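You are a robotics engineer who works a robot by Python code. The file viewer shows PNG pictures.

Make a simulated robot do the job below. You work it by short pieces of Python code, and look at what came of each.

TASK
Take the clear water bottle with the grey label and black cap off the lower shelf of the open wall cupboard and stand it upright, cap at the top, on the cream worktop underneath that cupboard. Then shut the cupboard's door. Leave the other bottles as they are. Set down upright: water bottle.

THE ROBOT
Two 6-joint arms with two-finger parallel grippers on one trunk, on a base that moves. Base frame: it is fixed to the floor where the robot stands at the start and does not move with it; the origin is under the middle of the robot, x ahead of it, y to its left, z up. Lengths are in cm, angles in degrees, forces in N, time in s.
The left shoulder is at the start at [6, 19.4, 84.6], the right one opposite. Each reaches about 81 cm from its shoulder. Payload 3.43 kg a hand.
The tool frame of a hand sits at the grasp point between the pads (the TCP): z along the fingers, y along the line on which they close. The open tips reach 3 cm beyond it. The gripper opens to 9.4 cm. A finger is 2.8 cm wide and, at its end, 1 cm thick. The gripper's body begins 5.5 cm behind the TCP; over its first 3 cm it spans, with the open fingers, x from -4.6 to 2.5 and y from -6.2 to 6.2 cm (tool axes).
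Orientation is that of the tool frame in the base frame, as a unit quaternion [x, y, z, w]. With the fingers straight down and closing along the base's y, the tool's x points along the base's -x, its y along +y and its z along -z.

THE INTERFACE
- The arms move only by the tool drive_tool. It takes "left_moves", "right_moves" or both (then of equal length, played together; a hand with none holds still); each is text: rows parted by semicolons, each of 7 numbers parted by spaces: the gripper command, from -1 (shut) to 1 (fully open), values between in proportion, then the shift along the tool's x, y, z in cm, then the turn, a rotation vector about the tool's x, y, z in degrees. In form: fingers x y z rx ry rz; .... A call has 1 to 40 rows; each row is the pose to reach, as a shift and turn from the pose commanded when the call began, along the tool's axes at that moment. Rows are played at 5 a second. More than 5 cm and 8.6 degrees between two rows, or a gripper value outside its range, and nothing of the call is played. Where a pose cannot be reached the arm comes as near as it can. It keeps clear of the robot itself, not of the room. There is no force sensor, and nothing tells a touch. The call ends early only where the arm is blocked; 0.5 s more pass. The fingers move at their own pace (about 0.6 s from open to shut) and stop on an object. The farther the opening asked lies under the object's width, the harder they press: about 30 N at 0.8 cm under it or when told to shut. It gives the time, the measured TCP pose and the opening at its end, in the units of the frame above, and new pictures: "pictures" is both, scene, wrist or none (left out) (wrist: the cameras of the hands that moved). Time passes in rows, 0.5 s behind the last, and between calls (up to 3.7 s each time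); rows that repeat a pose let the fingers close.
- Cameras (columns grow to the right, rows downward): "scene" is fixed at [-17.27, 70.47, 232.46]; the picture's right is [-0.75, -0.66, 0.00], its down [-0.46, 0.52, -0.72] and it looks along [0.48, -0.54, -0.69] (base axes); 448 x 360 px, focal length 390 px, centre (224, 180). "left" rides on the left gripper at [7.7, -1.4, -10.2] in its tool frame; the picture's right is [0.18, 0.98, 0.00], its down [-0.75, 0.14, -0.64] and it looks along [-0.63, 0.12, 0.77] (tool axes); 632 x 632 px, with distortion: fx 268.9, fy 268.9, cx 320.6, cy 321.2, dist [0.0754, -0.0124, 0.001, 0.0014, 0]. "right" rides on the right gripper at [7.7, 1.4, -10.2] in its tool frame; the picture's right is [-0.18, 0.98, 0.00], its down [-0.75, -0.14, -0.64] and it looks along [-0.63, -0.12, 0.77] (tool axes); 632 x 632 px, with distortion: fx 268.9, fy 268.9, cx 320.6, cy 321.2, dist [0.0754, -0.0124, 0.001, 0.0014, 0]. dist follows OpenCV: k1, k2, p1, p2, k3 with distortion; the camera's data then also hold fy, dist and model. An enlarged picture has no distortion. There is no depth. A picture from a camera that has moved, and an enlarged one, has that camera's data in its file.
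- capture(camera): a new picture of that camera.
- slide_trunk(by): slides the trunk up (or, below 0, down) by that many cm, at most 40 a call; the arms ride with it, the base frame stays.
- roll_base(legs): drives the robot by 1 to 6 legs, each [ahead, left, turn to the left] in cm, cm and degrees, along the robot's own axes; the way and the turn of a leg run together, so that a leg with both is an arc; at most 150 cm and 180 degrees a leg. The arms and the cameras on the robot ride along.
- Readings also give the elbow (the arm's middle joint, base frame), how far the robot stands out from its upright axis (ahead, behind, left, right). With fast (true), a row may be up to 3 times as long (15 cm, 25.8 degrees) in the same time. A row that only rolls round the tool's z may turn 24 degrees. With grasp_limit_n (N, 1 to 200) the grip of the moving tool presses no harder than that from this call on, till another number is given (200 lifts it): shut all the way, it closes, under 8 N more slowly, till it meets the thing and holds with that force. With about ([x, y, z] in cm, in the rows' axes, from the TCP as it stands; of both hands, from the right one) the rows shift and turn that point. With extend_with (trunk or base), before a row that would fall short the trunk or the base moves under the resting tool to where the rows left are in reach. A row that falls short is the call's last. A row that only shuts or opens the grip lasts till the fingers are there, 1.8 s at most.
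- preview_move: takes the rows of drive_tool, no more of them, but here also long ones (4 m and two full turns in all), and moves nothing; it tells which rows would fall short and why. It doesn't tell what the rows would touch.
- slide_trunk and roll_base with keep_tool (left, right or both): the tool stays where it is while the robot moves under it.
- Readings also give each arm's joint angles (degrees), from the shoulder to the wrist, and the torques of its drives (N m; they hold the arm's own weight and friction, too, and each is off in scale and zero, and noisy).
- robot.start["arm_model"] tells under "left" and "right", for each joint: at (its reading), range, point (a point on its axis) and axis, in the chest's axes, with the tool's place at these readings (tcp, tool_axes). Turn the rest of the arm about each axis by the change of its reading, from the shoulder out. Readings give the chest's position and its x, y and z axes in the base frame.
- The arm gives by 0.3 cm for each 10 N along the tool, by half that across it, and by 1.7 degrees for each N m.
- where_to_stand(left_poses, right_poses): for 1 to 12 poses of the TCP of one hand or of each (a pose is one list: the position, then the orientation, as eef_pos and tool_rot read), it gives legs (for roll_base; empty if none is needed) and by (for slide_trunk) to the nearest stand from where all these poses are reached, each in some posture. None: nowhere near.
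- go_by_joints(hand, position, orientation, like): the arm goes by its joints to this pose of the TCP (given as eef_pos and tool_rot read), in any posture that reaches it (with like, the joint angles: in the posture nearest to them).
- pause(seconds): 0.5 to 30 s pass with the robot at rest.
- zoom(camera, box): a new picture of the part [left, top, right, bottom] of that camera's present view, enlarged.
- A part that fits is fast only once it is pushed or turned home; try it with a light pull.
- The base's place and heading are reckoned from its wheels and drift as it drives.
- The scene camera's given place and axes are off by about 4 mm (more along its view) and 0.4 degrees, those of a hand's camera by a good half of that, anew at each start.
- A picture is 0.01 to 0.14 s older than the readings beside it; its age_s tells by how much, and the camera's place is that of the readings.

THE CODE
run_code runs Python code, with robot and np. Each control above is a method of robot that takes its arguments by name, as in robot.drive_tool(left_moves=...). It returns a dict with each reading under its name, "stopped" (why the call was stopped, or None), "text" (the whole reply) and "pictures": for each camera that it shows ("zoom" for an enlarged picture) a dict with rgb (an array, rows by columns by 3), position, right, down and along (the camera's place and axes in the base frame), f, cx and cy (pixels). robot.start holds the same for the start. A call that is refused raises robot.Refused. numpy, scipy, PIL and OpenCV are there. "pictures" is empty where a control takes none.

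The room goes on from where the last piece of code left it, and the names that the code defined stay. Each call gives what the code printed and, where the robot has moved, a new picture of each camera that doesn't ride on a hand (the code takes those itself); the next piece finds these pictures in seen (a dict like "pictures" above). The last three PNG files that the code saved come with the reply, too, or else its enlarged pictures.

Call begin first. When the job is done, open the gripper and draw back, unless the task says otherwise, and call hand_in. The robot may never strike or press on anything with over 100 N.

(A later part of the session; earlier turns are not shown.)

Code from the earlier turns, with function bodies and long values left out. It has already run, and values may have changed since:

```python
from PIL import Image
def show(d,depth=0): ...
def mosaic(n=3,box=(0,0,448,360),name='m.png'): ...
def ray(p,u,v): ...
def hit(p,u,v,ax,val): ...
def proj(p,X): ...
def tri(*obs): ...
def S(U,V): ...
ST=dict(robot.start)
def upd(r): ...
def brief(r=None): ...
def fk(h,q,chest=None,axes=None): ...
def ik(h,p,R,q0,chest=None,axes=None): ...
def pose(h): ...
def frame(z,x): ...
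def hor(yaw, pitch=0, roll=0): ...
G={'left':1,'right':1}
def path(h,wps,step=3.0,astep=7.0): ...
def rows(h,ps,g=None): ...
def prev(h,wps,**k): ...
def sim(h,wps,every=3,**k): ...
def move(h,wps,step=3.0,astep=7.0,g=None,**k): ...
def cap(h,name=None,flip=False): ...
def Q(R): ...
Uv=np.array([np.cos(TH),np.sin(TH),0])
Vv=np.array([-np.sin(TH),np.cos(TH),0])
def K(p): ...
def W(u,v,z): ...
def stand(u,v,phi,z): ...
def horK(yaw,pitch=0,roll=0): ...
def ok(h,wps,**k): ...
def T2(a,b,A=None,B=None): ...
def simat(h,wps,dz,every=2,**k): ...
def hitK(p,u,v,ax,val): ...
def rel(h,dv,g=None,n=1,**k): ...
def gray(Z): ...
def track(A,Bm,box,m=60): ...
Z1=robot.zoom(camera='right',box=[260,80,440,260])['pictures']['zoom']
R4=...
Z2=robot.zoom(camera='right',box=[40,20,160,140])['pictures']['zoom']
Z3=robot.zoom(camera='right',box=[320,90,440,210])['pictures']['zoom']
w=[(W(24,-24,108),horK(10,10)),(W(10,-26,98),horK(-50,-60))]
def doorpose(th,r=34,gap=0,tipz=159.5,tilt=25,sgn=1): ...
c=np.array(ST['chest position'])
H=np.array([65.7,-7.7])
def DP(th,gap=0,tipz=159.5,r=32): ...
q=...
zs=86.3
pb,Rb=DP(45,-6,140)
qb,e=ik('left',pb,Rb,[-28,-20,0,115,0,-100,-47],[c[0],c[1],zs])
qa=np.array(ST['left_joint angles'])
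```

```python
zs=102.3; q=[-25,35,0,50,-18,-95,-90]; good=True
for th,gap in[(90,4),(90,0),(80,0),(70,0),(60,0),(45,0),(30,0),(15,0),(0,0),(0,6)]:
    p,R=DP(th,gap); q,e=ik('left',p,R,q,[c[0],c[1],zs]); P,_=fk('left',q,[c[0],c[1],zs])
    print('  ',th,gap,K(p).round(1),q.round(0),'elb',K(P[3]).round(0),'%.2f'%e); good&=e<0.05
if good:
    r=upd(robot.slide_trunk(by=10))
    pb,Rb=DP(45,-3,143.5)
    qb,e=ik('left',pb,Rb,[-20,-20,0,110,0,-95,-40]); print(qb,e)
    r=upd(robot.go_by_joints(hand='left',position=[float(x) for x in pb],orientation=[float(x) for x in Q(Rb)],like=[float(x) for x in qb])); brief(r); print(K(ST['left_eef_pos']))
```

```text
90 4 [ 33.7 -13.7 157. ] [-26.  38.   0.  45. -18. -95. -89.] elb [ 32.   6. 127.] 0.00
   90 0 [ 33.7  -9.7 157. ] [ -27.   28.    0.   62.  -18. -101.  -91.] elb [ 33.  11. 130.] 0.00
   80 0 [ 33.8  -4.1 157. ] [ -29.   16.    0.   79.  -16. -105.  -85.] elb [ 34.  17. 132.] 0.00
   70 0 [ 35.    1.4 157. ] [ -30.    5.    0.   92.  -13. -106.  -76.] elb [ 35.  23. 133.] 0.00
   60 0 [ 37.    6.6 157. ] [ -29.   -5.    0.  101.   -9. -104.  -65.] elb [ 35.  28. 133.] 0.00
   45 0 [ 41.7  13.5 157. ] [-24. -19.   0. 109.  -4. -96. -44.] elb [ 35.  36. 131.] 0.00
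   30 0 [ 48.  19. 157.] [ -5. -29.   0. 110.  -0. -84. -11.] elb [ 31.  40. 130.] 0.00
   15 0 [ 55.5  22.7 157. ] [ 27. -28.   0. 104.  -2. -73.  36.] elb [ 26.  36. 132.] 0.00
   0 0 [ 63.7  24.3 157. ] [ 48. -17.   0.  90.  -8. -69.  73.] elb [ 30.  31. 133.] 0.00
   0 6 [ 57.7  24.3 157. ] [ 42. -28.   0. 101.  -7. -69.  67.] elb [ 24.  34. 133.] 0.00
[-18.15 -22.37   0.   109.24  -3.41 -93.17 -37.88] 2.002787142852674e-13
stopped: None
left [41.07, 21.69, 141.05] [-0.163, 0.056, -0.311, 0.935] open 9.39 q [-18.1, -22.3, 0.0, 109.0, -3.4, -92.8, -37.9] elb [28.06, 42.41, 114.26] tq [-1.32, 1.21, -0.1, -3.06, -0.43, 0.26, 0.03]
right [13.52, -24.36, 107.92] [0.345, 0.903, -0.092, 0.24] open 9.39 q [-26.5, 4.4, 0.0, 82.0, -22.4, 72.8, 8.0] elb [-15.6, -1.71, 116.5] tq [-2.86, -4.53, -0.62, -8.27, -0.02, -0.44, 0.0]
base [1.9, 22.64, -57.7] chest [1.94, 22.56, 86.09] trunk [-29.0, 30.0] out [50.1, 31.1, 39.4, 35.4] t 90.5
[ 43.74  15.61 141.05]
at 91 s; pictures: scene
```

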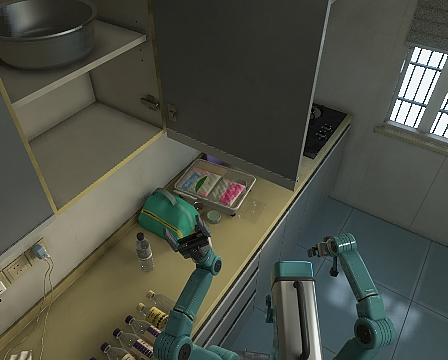

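```python
r=upd(robot.drive_tool(left_moves='-1 0 0 0 0 0 0; -1 0 0 0 0 0 0',grasp_limit_n=40)); G['left']=-1
w=[DP(th,0,143.5) for th in(50,60,70,80,90)]+[DP(90,4,143.5)]
if ok('left',w):
    r=move('left',w); brief(r); print(K(ST['left_eef_pos']))
    Lg=cap('left','l.png')
    p,R=pose('left')
    for zz in(152.6,155.2): print(zz,[proj(Lg,W(u,-5.6 if zz<153 else -7.5,zz)).round(0) for u in(19.5,30,40)])
```

```text
12 every row is in reach
err [ 0.02 -0.06  0.17]
stopped: None
left [35.32, -8.78, 141.19] [-0.176, -0.012, 0.07, 0.982] open 0.02 q [-26.5, 39.2, 0.0, 42.2, -18.0, -93.4, -88.5] elb [30.88, 9.45, 110.62] tq [-5.65, -12.56, -0.13, -2.13, -0.11, 0.56, -0.03]
right [13.5, -24.37, 107.93] [0.345, 0.903, -0.092, 0.24] open 9.39 q [-26.5, 4.4, 0.0, 82.0, -22.4, 72.8, 8.0] elb [-15.6, -1.71, 116.5] tq [-2.85, -4.47, -0.52, -8.32, -0.01, -0.45, 0.02]
base [1.9, 22.64, -57.7] chest [1.93, 22.55, 86.09] trunk [-29.0, 30.0] out [56.6, 31.1, 35.6, 35.4] t 94.8
[ 33.71 -13.73 141.19]
152.6 [array([329., 338.]), array([351., 260.]), array([388., 132.])]
155.2 [array([308., 325.]), array([324., 247.]), array([349., 121.])]
at 95 s; pictures: scene, l.png
```

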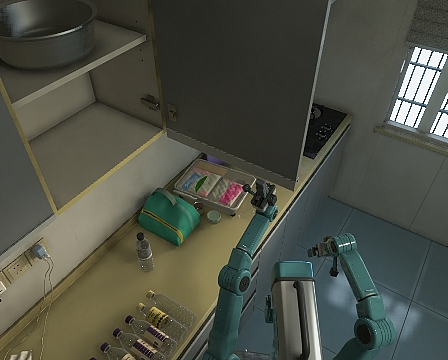

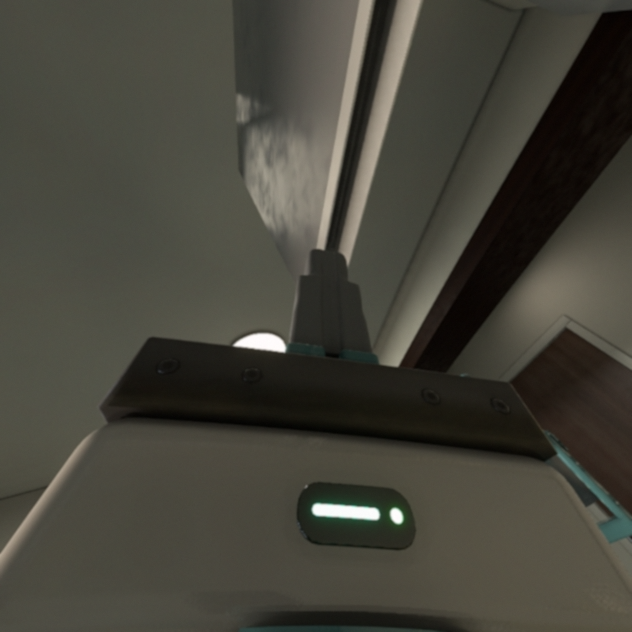

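```python
r=upd(robot.slide_trunk(by=16)); brief(r); print(K(ST['left_eef_pos']))
Lh=cap('left','la.png')
w=[DP(90,4),DP(90,1)]+[DP(th) for th in np.arange(90,69,-2.5)]
if ok('left',w,step=0.8):
    r=move('left',w,step=0.8); brief(r); print(K(ST['left_eef_pos']))
    Li=cap('left','l.png')
```

```text
stopped: None
left [35.45, -8.73, 157.15] [-0.176, -0.011, 0.07, 0.982] open 0.02 q [-26.5, 39.0, 0.0, 42.9, -18.0, -93.8, -88.6] elb [31.06, 9.83, 126.91] tq [-5.77, -11.79, -0.13, -2.65, -0.19, 0.64, 0.02]
right [13.63, -24.3, 123.9] [0.345, 0.903, -0.091, 0.24] open 9.39 q [-26.4, 4.2, 0.0, 82.3, -22.4, 72.6, 8.1] elb [-15.49, -1.57, 132.58] tq [-3.31, -4.4, -0.58, -8.79, 0.04, -0.37, -0.03]
base [1.9, 22.64, -57.7] chest [1.9, 22.68, 102.0] trunk [-45.0, 14.0] out [56.6, 31.1, 35.6, 35.4] t 97.3
[ 33.84 -13.7  157.15]
23 every row is in reach
err [-0.01 -0.06 -0.06]
stopped: None
left [34.39, 6.31, 156.96] [-0.17, 0.017, -0.101, 0.98] open 0.02 q [-29.9, 5.2, 0.0, 91.4, -12.7, -105.7, -75.9] elb [31.05, 27.38, 132.59] tq [-3.16, -4.29, -0.16, -3.14, -0.25, 0.5, -0.04]
right [13.64, -24.31, 123.92] [0.345, 0.903, -0.091, 0.241] open 9.39 q [-26.4, 4.3, 0.0, 82.2, -22.4, 72.6, 8.1] elb [-15.59, -1.69, 132.57] tq [-2.84, -4.52, -0.39, -8.24, -0.05, -0.46, -0.02]
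base [1.9, 22.64, -57.7] chest [1.88, 22.7, 102.0] trunk [-45.0, 14.0] out [50.2, 31.1, 35.6, 35.4] t 102.4
[ 34.94   1.34 156.96]
at 102 s; pictures: scene, la.png, l.png
```

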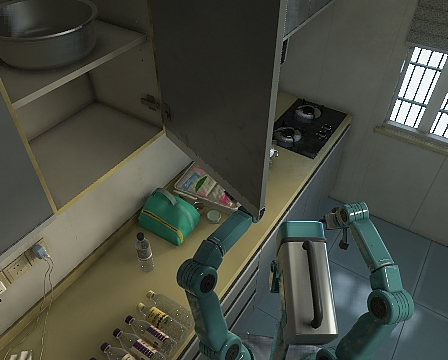

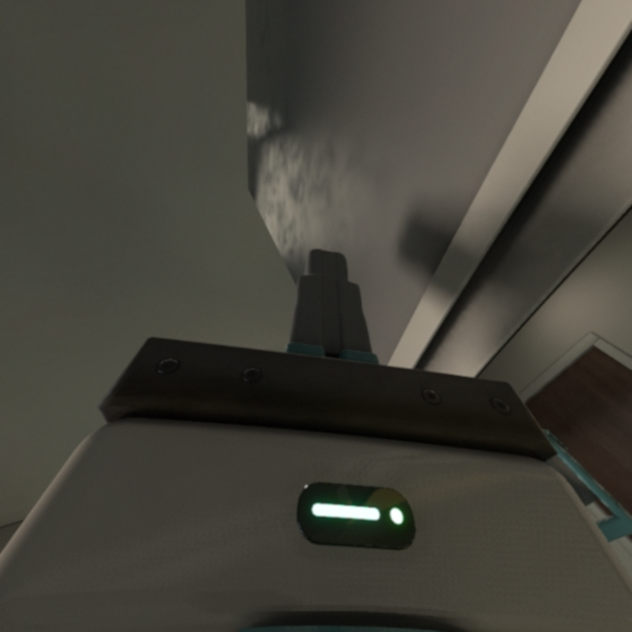

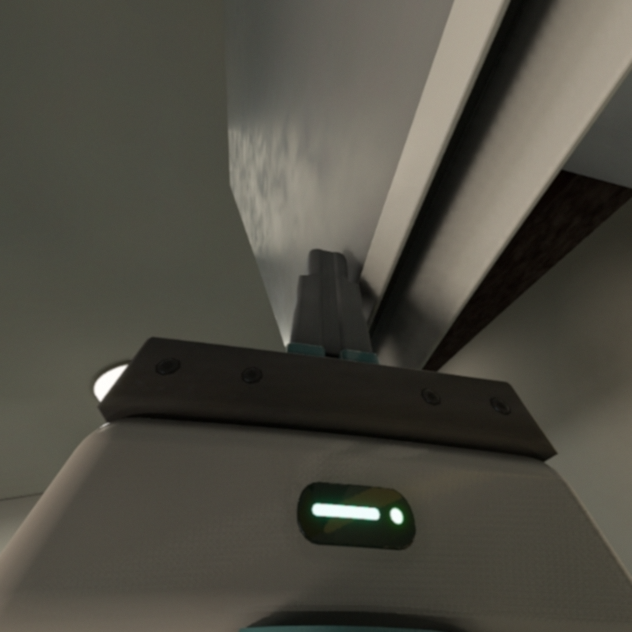

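```python
w=[DP(th) for th in np.arange(68,39,-2)]
if ok('left',w,step=1.5):
    r=move('left',w,step=1.5); brief(r); print(K(ST['left_eef_pos']))
    Lj=cap('left','la.png')
    w=[DP(th) for th in np.arange(38.5,9.9,-1.5)]
    if not r['stopped'] and ok('left',w,step=1.5):
        r=move('left',w,step=1.5); brief(r); print(K(ST['left_eef_pos']))
        Lk=cap('left','l.png')
```

```text
15 every row is in reach
err [-0.12  0.21  0.05]
stopped: None
left [40.84, 21.82, 157.07] [-0.164, 0.06, -0.351, 0.92] open 0.02 q [-19.8, -23.0, 0.0, 109.9, -2.6, -92.0, -34.8] elb [28.17, 42.47, 129.76] tq [-1.34, 0.85, -0.11, -2.72, -0.51, 0.3, -0.07]
right [13.63, -24.29, 123.93] [0.345, 0.903, -0.091, 0.241] open 9.39 q [-26.4, 4.3, 0.0, 82.2, -22.4, 72.6, 8.0] elb [-15.59, -1.69, 132.57] tq [-2.88, -4.58, -0.48, -8.42, 0.01, -0.41, 0.0]
base [1.9, 22.64, -57.7] chest [1.88, 22.73, 102.0] trunk [-45.0, 14.0] out [50.1, 31.1, 39.8, 35.4] t 106.2
[ 43.53  15.77 157.07]
20 every row is in reach
err [ 0.15 -0.09  0.01]
stopped: None
left [54.41, 31.44, 157.03] [-0.142, 0.105, -0.577, 0.797] open 0.02 q [35.4, -25.2, 0.0, 99.4, -3.3, -70.5, 49.6] elb [20.98, 37.82, 132.55] tq [-0.89, -3.84, -0.1, -3.22, -0.27, -0.29, -0.02]
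right [13.67, -24.28, 123.93] [0.345, 0.903, -0.091, 0.241] open 9.39 q [-26.4, 4.3, 0.0, 82.2, -22.4, 72.6, 8.0] elb [-15.59, -1.69, 132.57] tq [-2.83, -4.51, -0.35, -8.54, -0.06, -0.4, 0.01]
base [1.9, 22.64, -57.7] chest [1.9, 22.72, 102.0] trunk [-45.0, 14.0] out [50.1, 31.1, 52.2, 35.4] t 110.6
[ 58.34  23.36 157.03]
at 111 s; pictures: scene, la.png, l.png
```

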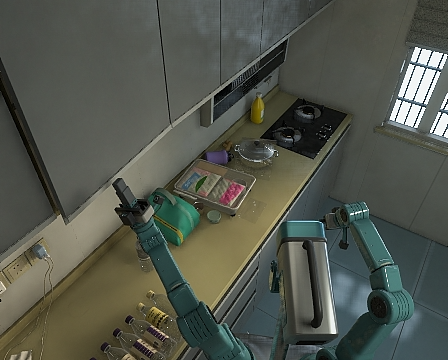

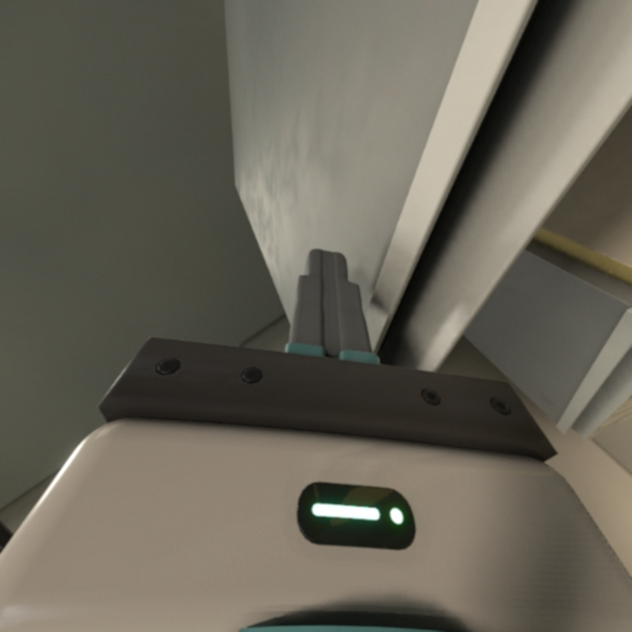

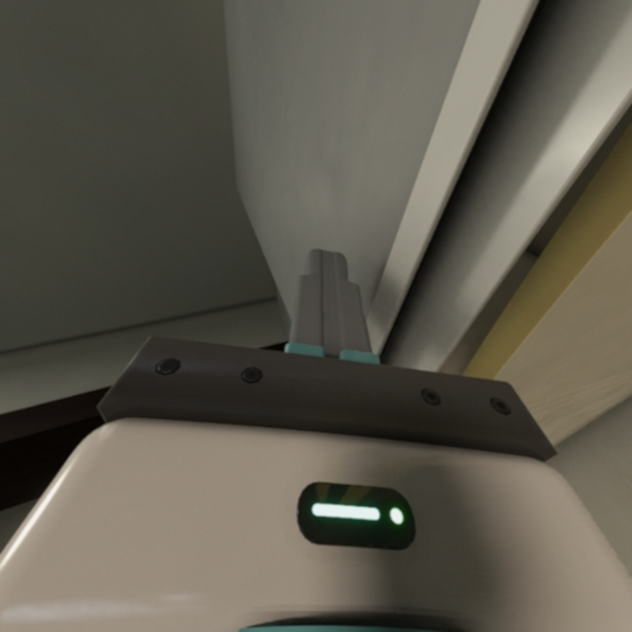

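```python
w=[DP(th) for th in np.arange(9,1.9,-0.7)]
if ok('left',w,step=1.5):
    r=move('left',w,step=1.5); brief(r); print(K(ST['left_eef_pos']))
    Lk=cap('left','l.png')
    Zs=robot.zoom(camera='scene',box=[20,165,110,237.3])['pictures']['zoom'];Image.fromarray(Zs['rgb']).save('za.png')
```

```text
11 every row is in reach
err [-0.01  0.07  0.07]
stopped: None
left [58.52, 32.97, 157.09] [-0.13, 0.109, -0.63, 0.758] open 0.02 q [46.5, -19.0, 0.0, 91.8, -7.0, -69.3, 69.2] elb [23.95, 34.9, 132.88] tq [-1.57, -5.85, -0.09, -3.51, -0.19, -0.29, -0.07]
right [13.68, -24.28, 123.93] [0.345, 0.903, -0.091, 0.241] open 9.39 q [-26.4, 4.3, 0.0, 82.2, -22.3, 72.6, 8.0] elb [-15.59, -1.69, 132.57] tq [-2.95, -4.47, -0.32, -8.39, -0.02, -0.43, 0.03]
base [1.9, 22.64, -57.7] chest [1.92, 22.73, 102.0] trunk [-45.0, 14.0] out [50.2, 31.1, 56.8, 35.4] t 113.8
[ 62.62  24.29 157.09]
at 114 s; pictures: scene, l.png, za.png
```

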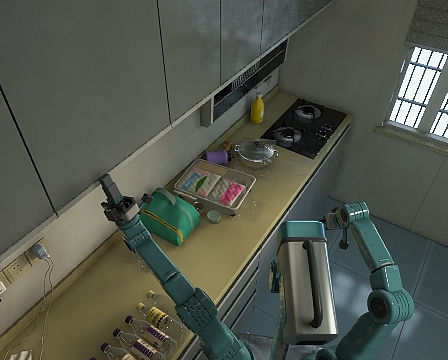

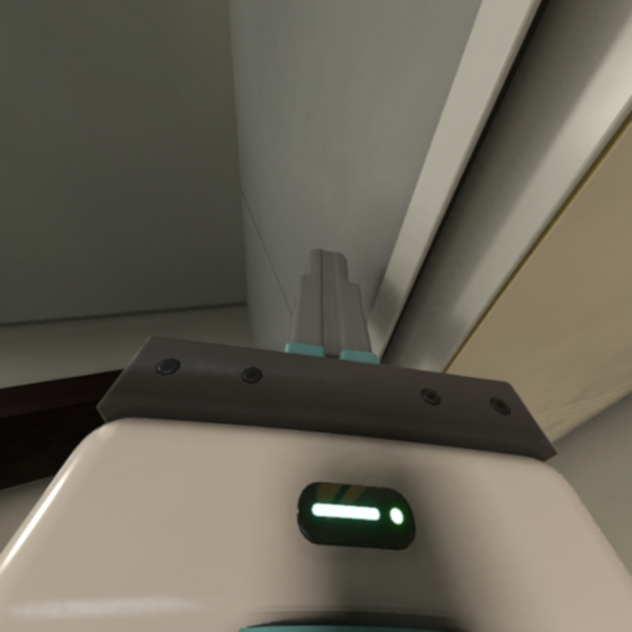

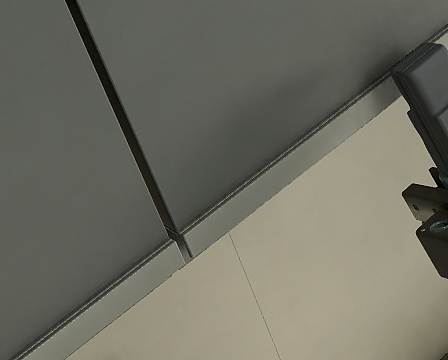

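```python
Zs0=Zs; tq0=np.array(ST['left_joint torques'])
for i in range(7):
    r=upd(robot.drive_tool(left_moves=rows('left',[(pose('left')[0]+0.25*Uv,pose('left')[1])])))
    Zs=robot.zoom(camera='scene',box=[20,165,110,237.3])['pictures']['zoom']
    tq=np.array(ST['left_joint torques'])
    print(K(ST['left_eef_pos']),'door',track(Zs0,Zs,(186,170,280,262),20),'dtq',tq-tq0,r['stopped'])
    if abs(tq-tq0)[[1,3]].max()>2.2 or abs(tq-tq0)[5]>0.9 or r['stopped']: break
Image.fromarray(Zs['rgb']).save('za.png'); Lk=cap('left','l.png')
```

```text
[ 62.69  24.28 156.93] door (0, 0, 1.0) dtq [ 0.11  0.09 -0.07 -0.26 -0.02 -0.01  0.03] None
[ 62.97  24.29 156.99] door (0, 0, 1.0) dtq [ 0.02 -0.05  0.02 -0.18 -0.03  0.    0.04] None
[ 63.17  24.25 157.05] door (0, 0, 1.0) dtq [ 0.1  -0.63 -0.03  0.02 -0.05  0.05  0.04] None
[ 63.41  24.15 157.02] door (0, 0, 1.0) dtq [-0.24  0.11 -0.07 -0.29  0.    0.11  0.01] None
[ 63.63  24.25 156.97] door (0, 0, 0.99) dtq [ 0.15 -0.19 -0.02 -0.21 -0.06  0.    0.06] None
[ 64.01  24.16 157.  ] door (0, 0, 0.99) dtq [-0.3  -0.31 -0.02  0.   -0.03 -0.04  0.  ] None
[ 64.22  24.16 156.91] door (0, 0, 0.99) dtq [ 0.34 -0.56  0.01 -0.3  -0.07 -0.01  0.07] None
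at 118 s; pictures: scene, za.png, l.png
```

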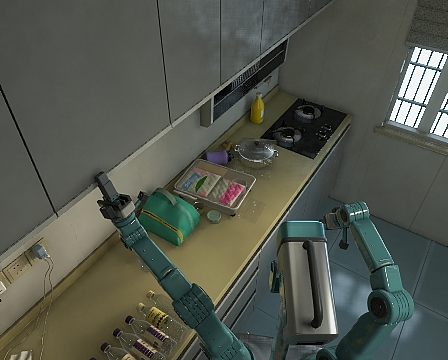

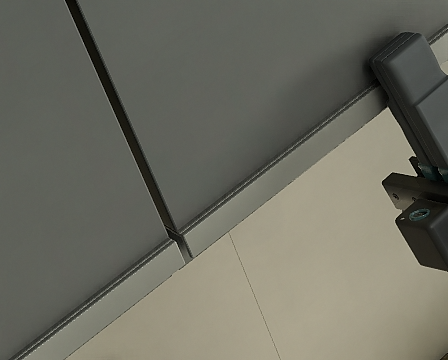

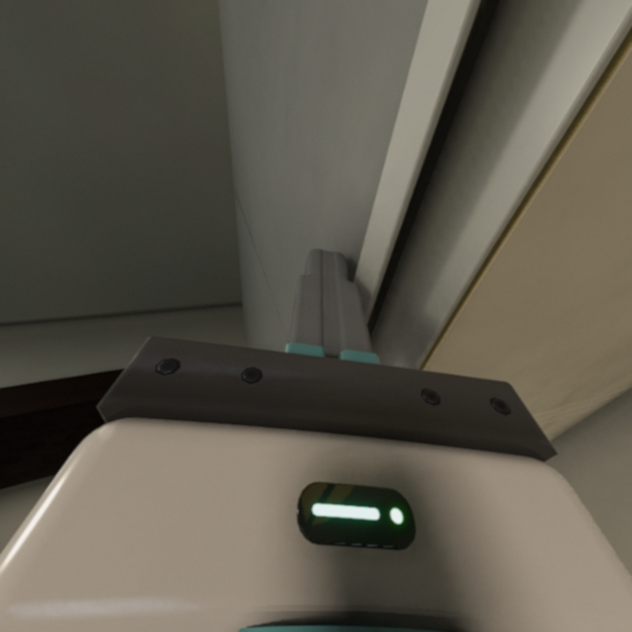

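```python
for i in range(4):
    r=upd(robot.drive_tool(left_moves=rows('left',[(pose('left')[0]+0.2*Uv,pose('left')[1])])))
    Zs=robot.zoom(camera='scene',box=[20,165,110,237.3])['pictures']['zoom']
    tq=np.array(ST['left_joint torques'])
    print(K(ST['left_eef_pos']),'door',track(Zs0,Zs,(160,170,280,275),20),'dtq',tq-tq0,r['stopped'])
    if abs(tq-tq0)[[1,3]].max()>1.8 or abs(tq-tq0)[5]>0.6 or r['stopped']: break
Image.fromarray(Zs['rgb']).save('za.png')
```

```text
[ 64.37  24.15 157.03] door (0, 0, 0.98) dtq [ 0.17 -0.47 -0.02 -0.24 -0.04  0.07  0.06] None
[ 64.38  24.14 157.05] door (0, 0, 0.98) dtq [ 0.62  0.26  0.07 -0.04  0.08  0.48  0.07] None
[ 64.4   24.15 157.05] door (0, 0, 0.98) dtq [ 0.15  1.06 -0.02  0.17  0.47  1.39 -0.07] None
at 119 s; pictures: scene, za.png
```

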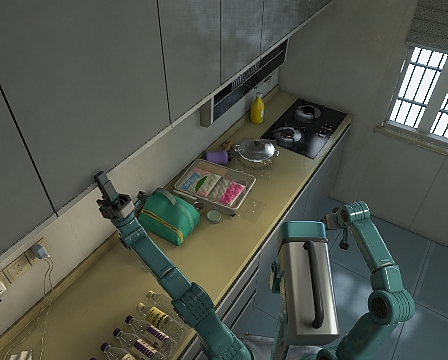

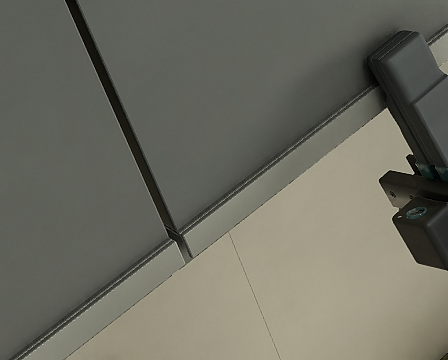

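```python
p,R=pose('left')
w=[(p-4*Uv,R),(p-13*Uv-4*Vv+[0,0,-3],R)]
if ok('left',w,step=1.5):
    r=move('left',w,step=1.5)
    r=upd(robot.drive_tool(left_moves='1 0 0 0 0 0 0; 1 0 0 0 0 0 0',grasp_limit_n=200)); G['left']=1
    r=upd(robot.slide_trunk(by=-12))
    r=upd(robot.pause(seconds=3)); brief(r); print(K(ST['left_eef_pos']))
Zs=robot.zoom(camera='scene',box=[20,165,110,237.3])['pictures']['zoom']; print('door',track(Zs0,Zs,(160,170,280,275),20))
Lz=cap('left','l.png')
im=mosaic(3,box=(0,135,280,360))
```

```text
10 every row is in reach
err [0.3  0.12 0.14]
stopped: None
left [48.41, 27.45, 142.08] [-0.133, 0.108, -0.631, 0.757] open 9.41 q [17.3, -33.2, 0.0, 114.6, -3.7, -75.2, 38.6] elb [19.05, 42.63, 118.45] tq [-0.61, -0.22, -0.03, -3.41, -0.45, -0.12, -0.01]
right [13.59, -24.34, 112.11] [0.345, 0.903, -0.092, 0.241] open 9.39 q [-26.4, 4.3, 0.0, 82.3, -22.4, 72.5, 8.1] elb [-15.38, -1.61, 120.53] tq [-2.97, -4.51, -0.57, -8.43, -0.04, -0.45, 0.01]
base [1.9, 22.64, -57.7] chest [1.81, 22.58, 90.08] trunk [-33.0, 26.0] out [50.1, 31.1, 48.3, 35.4] t 127.9
[ 51.83  20.26 142.08]
door (0, 0, 0.93)
at 128 s; pictures: scene, l.png, m.png
```

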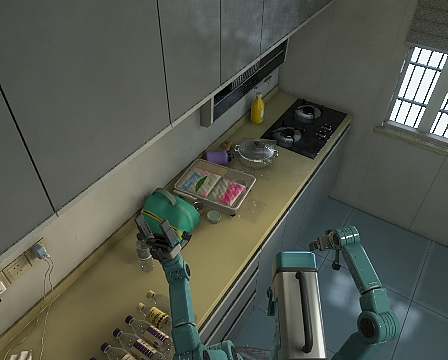

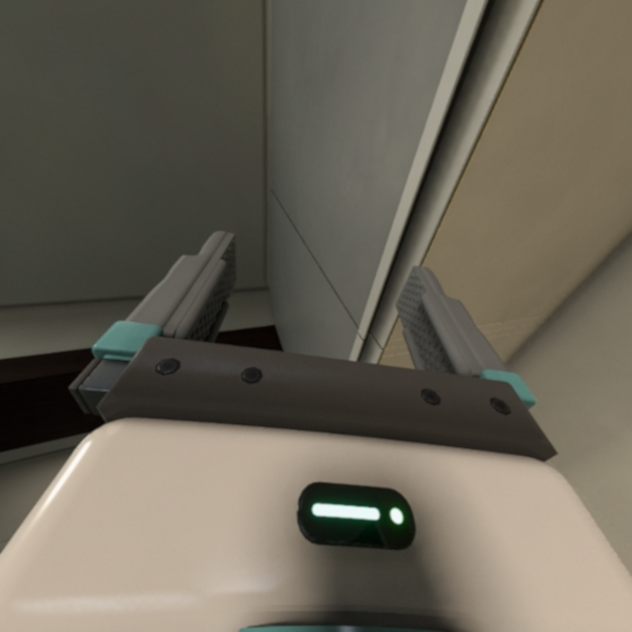

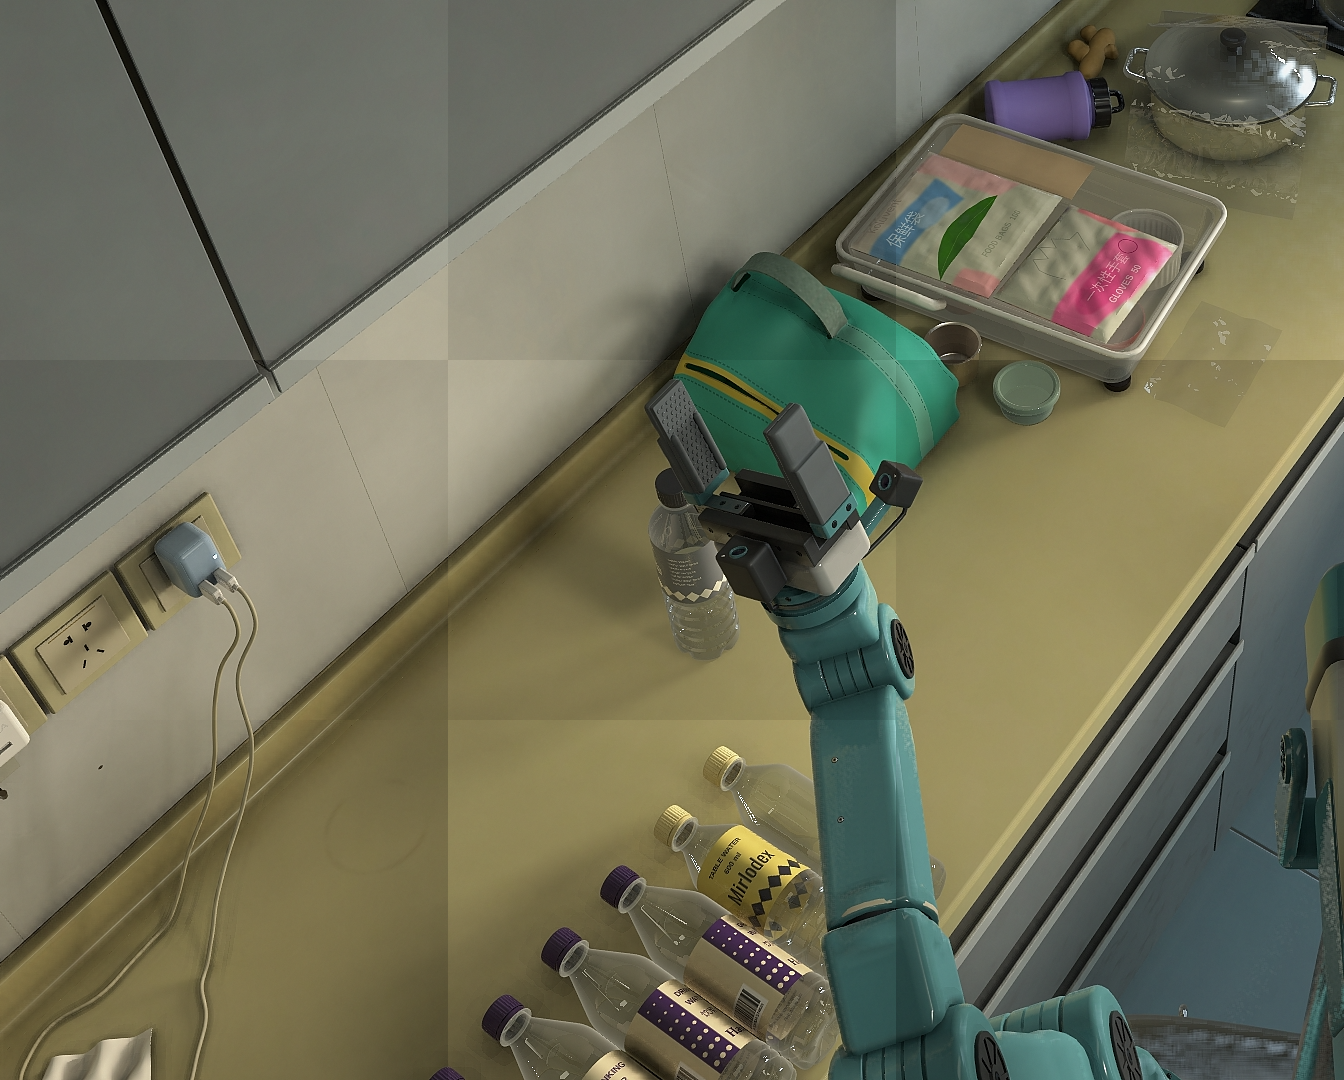

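Request:
hand_in()

```text
Handed in.
```

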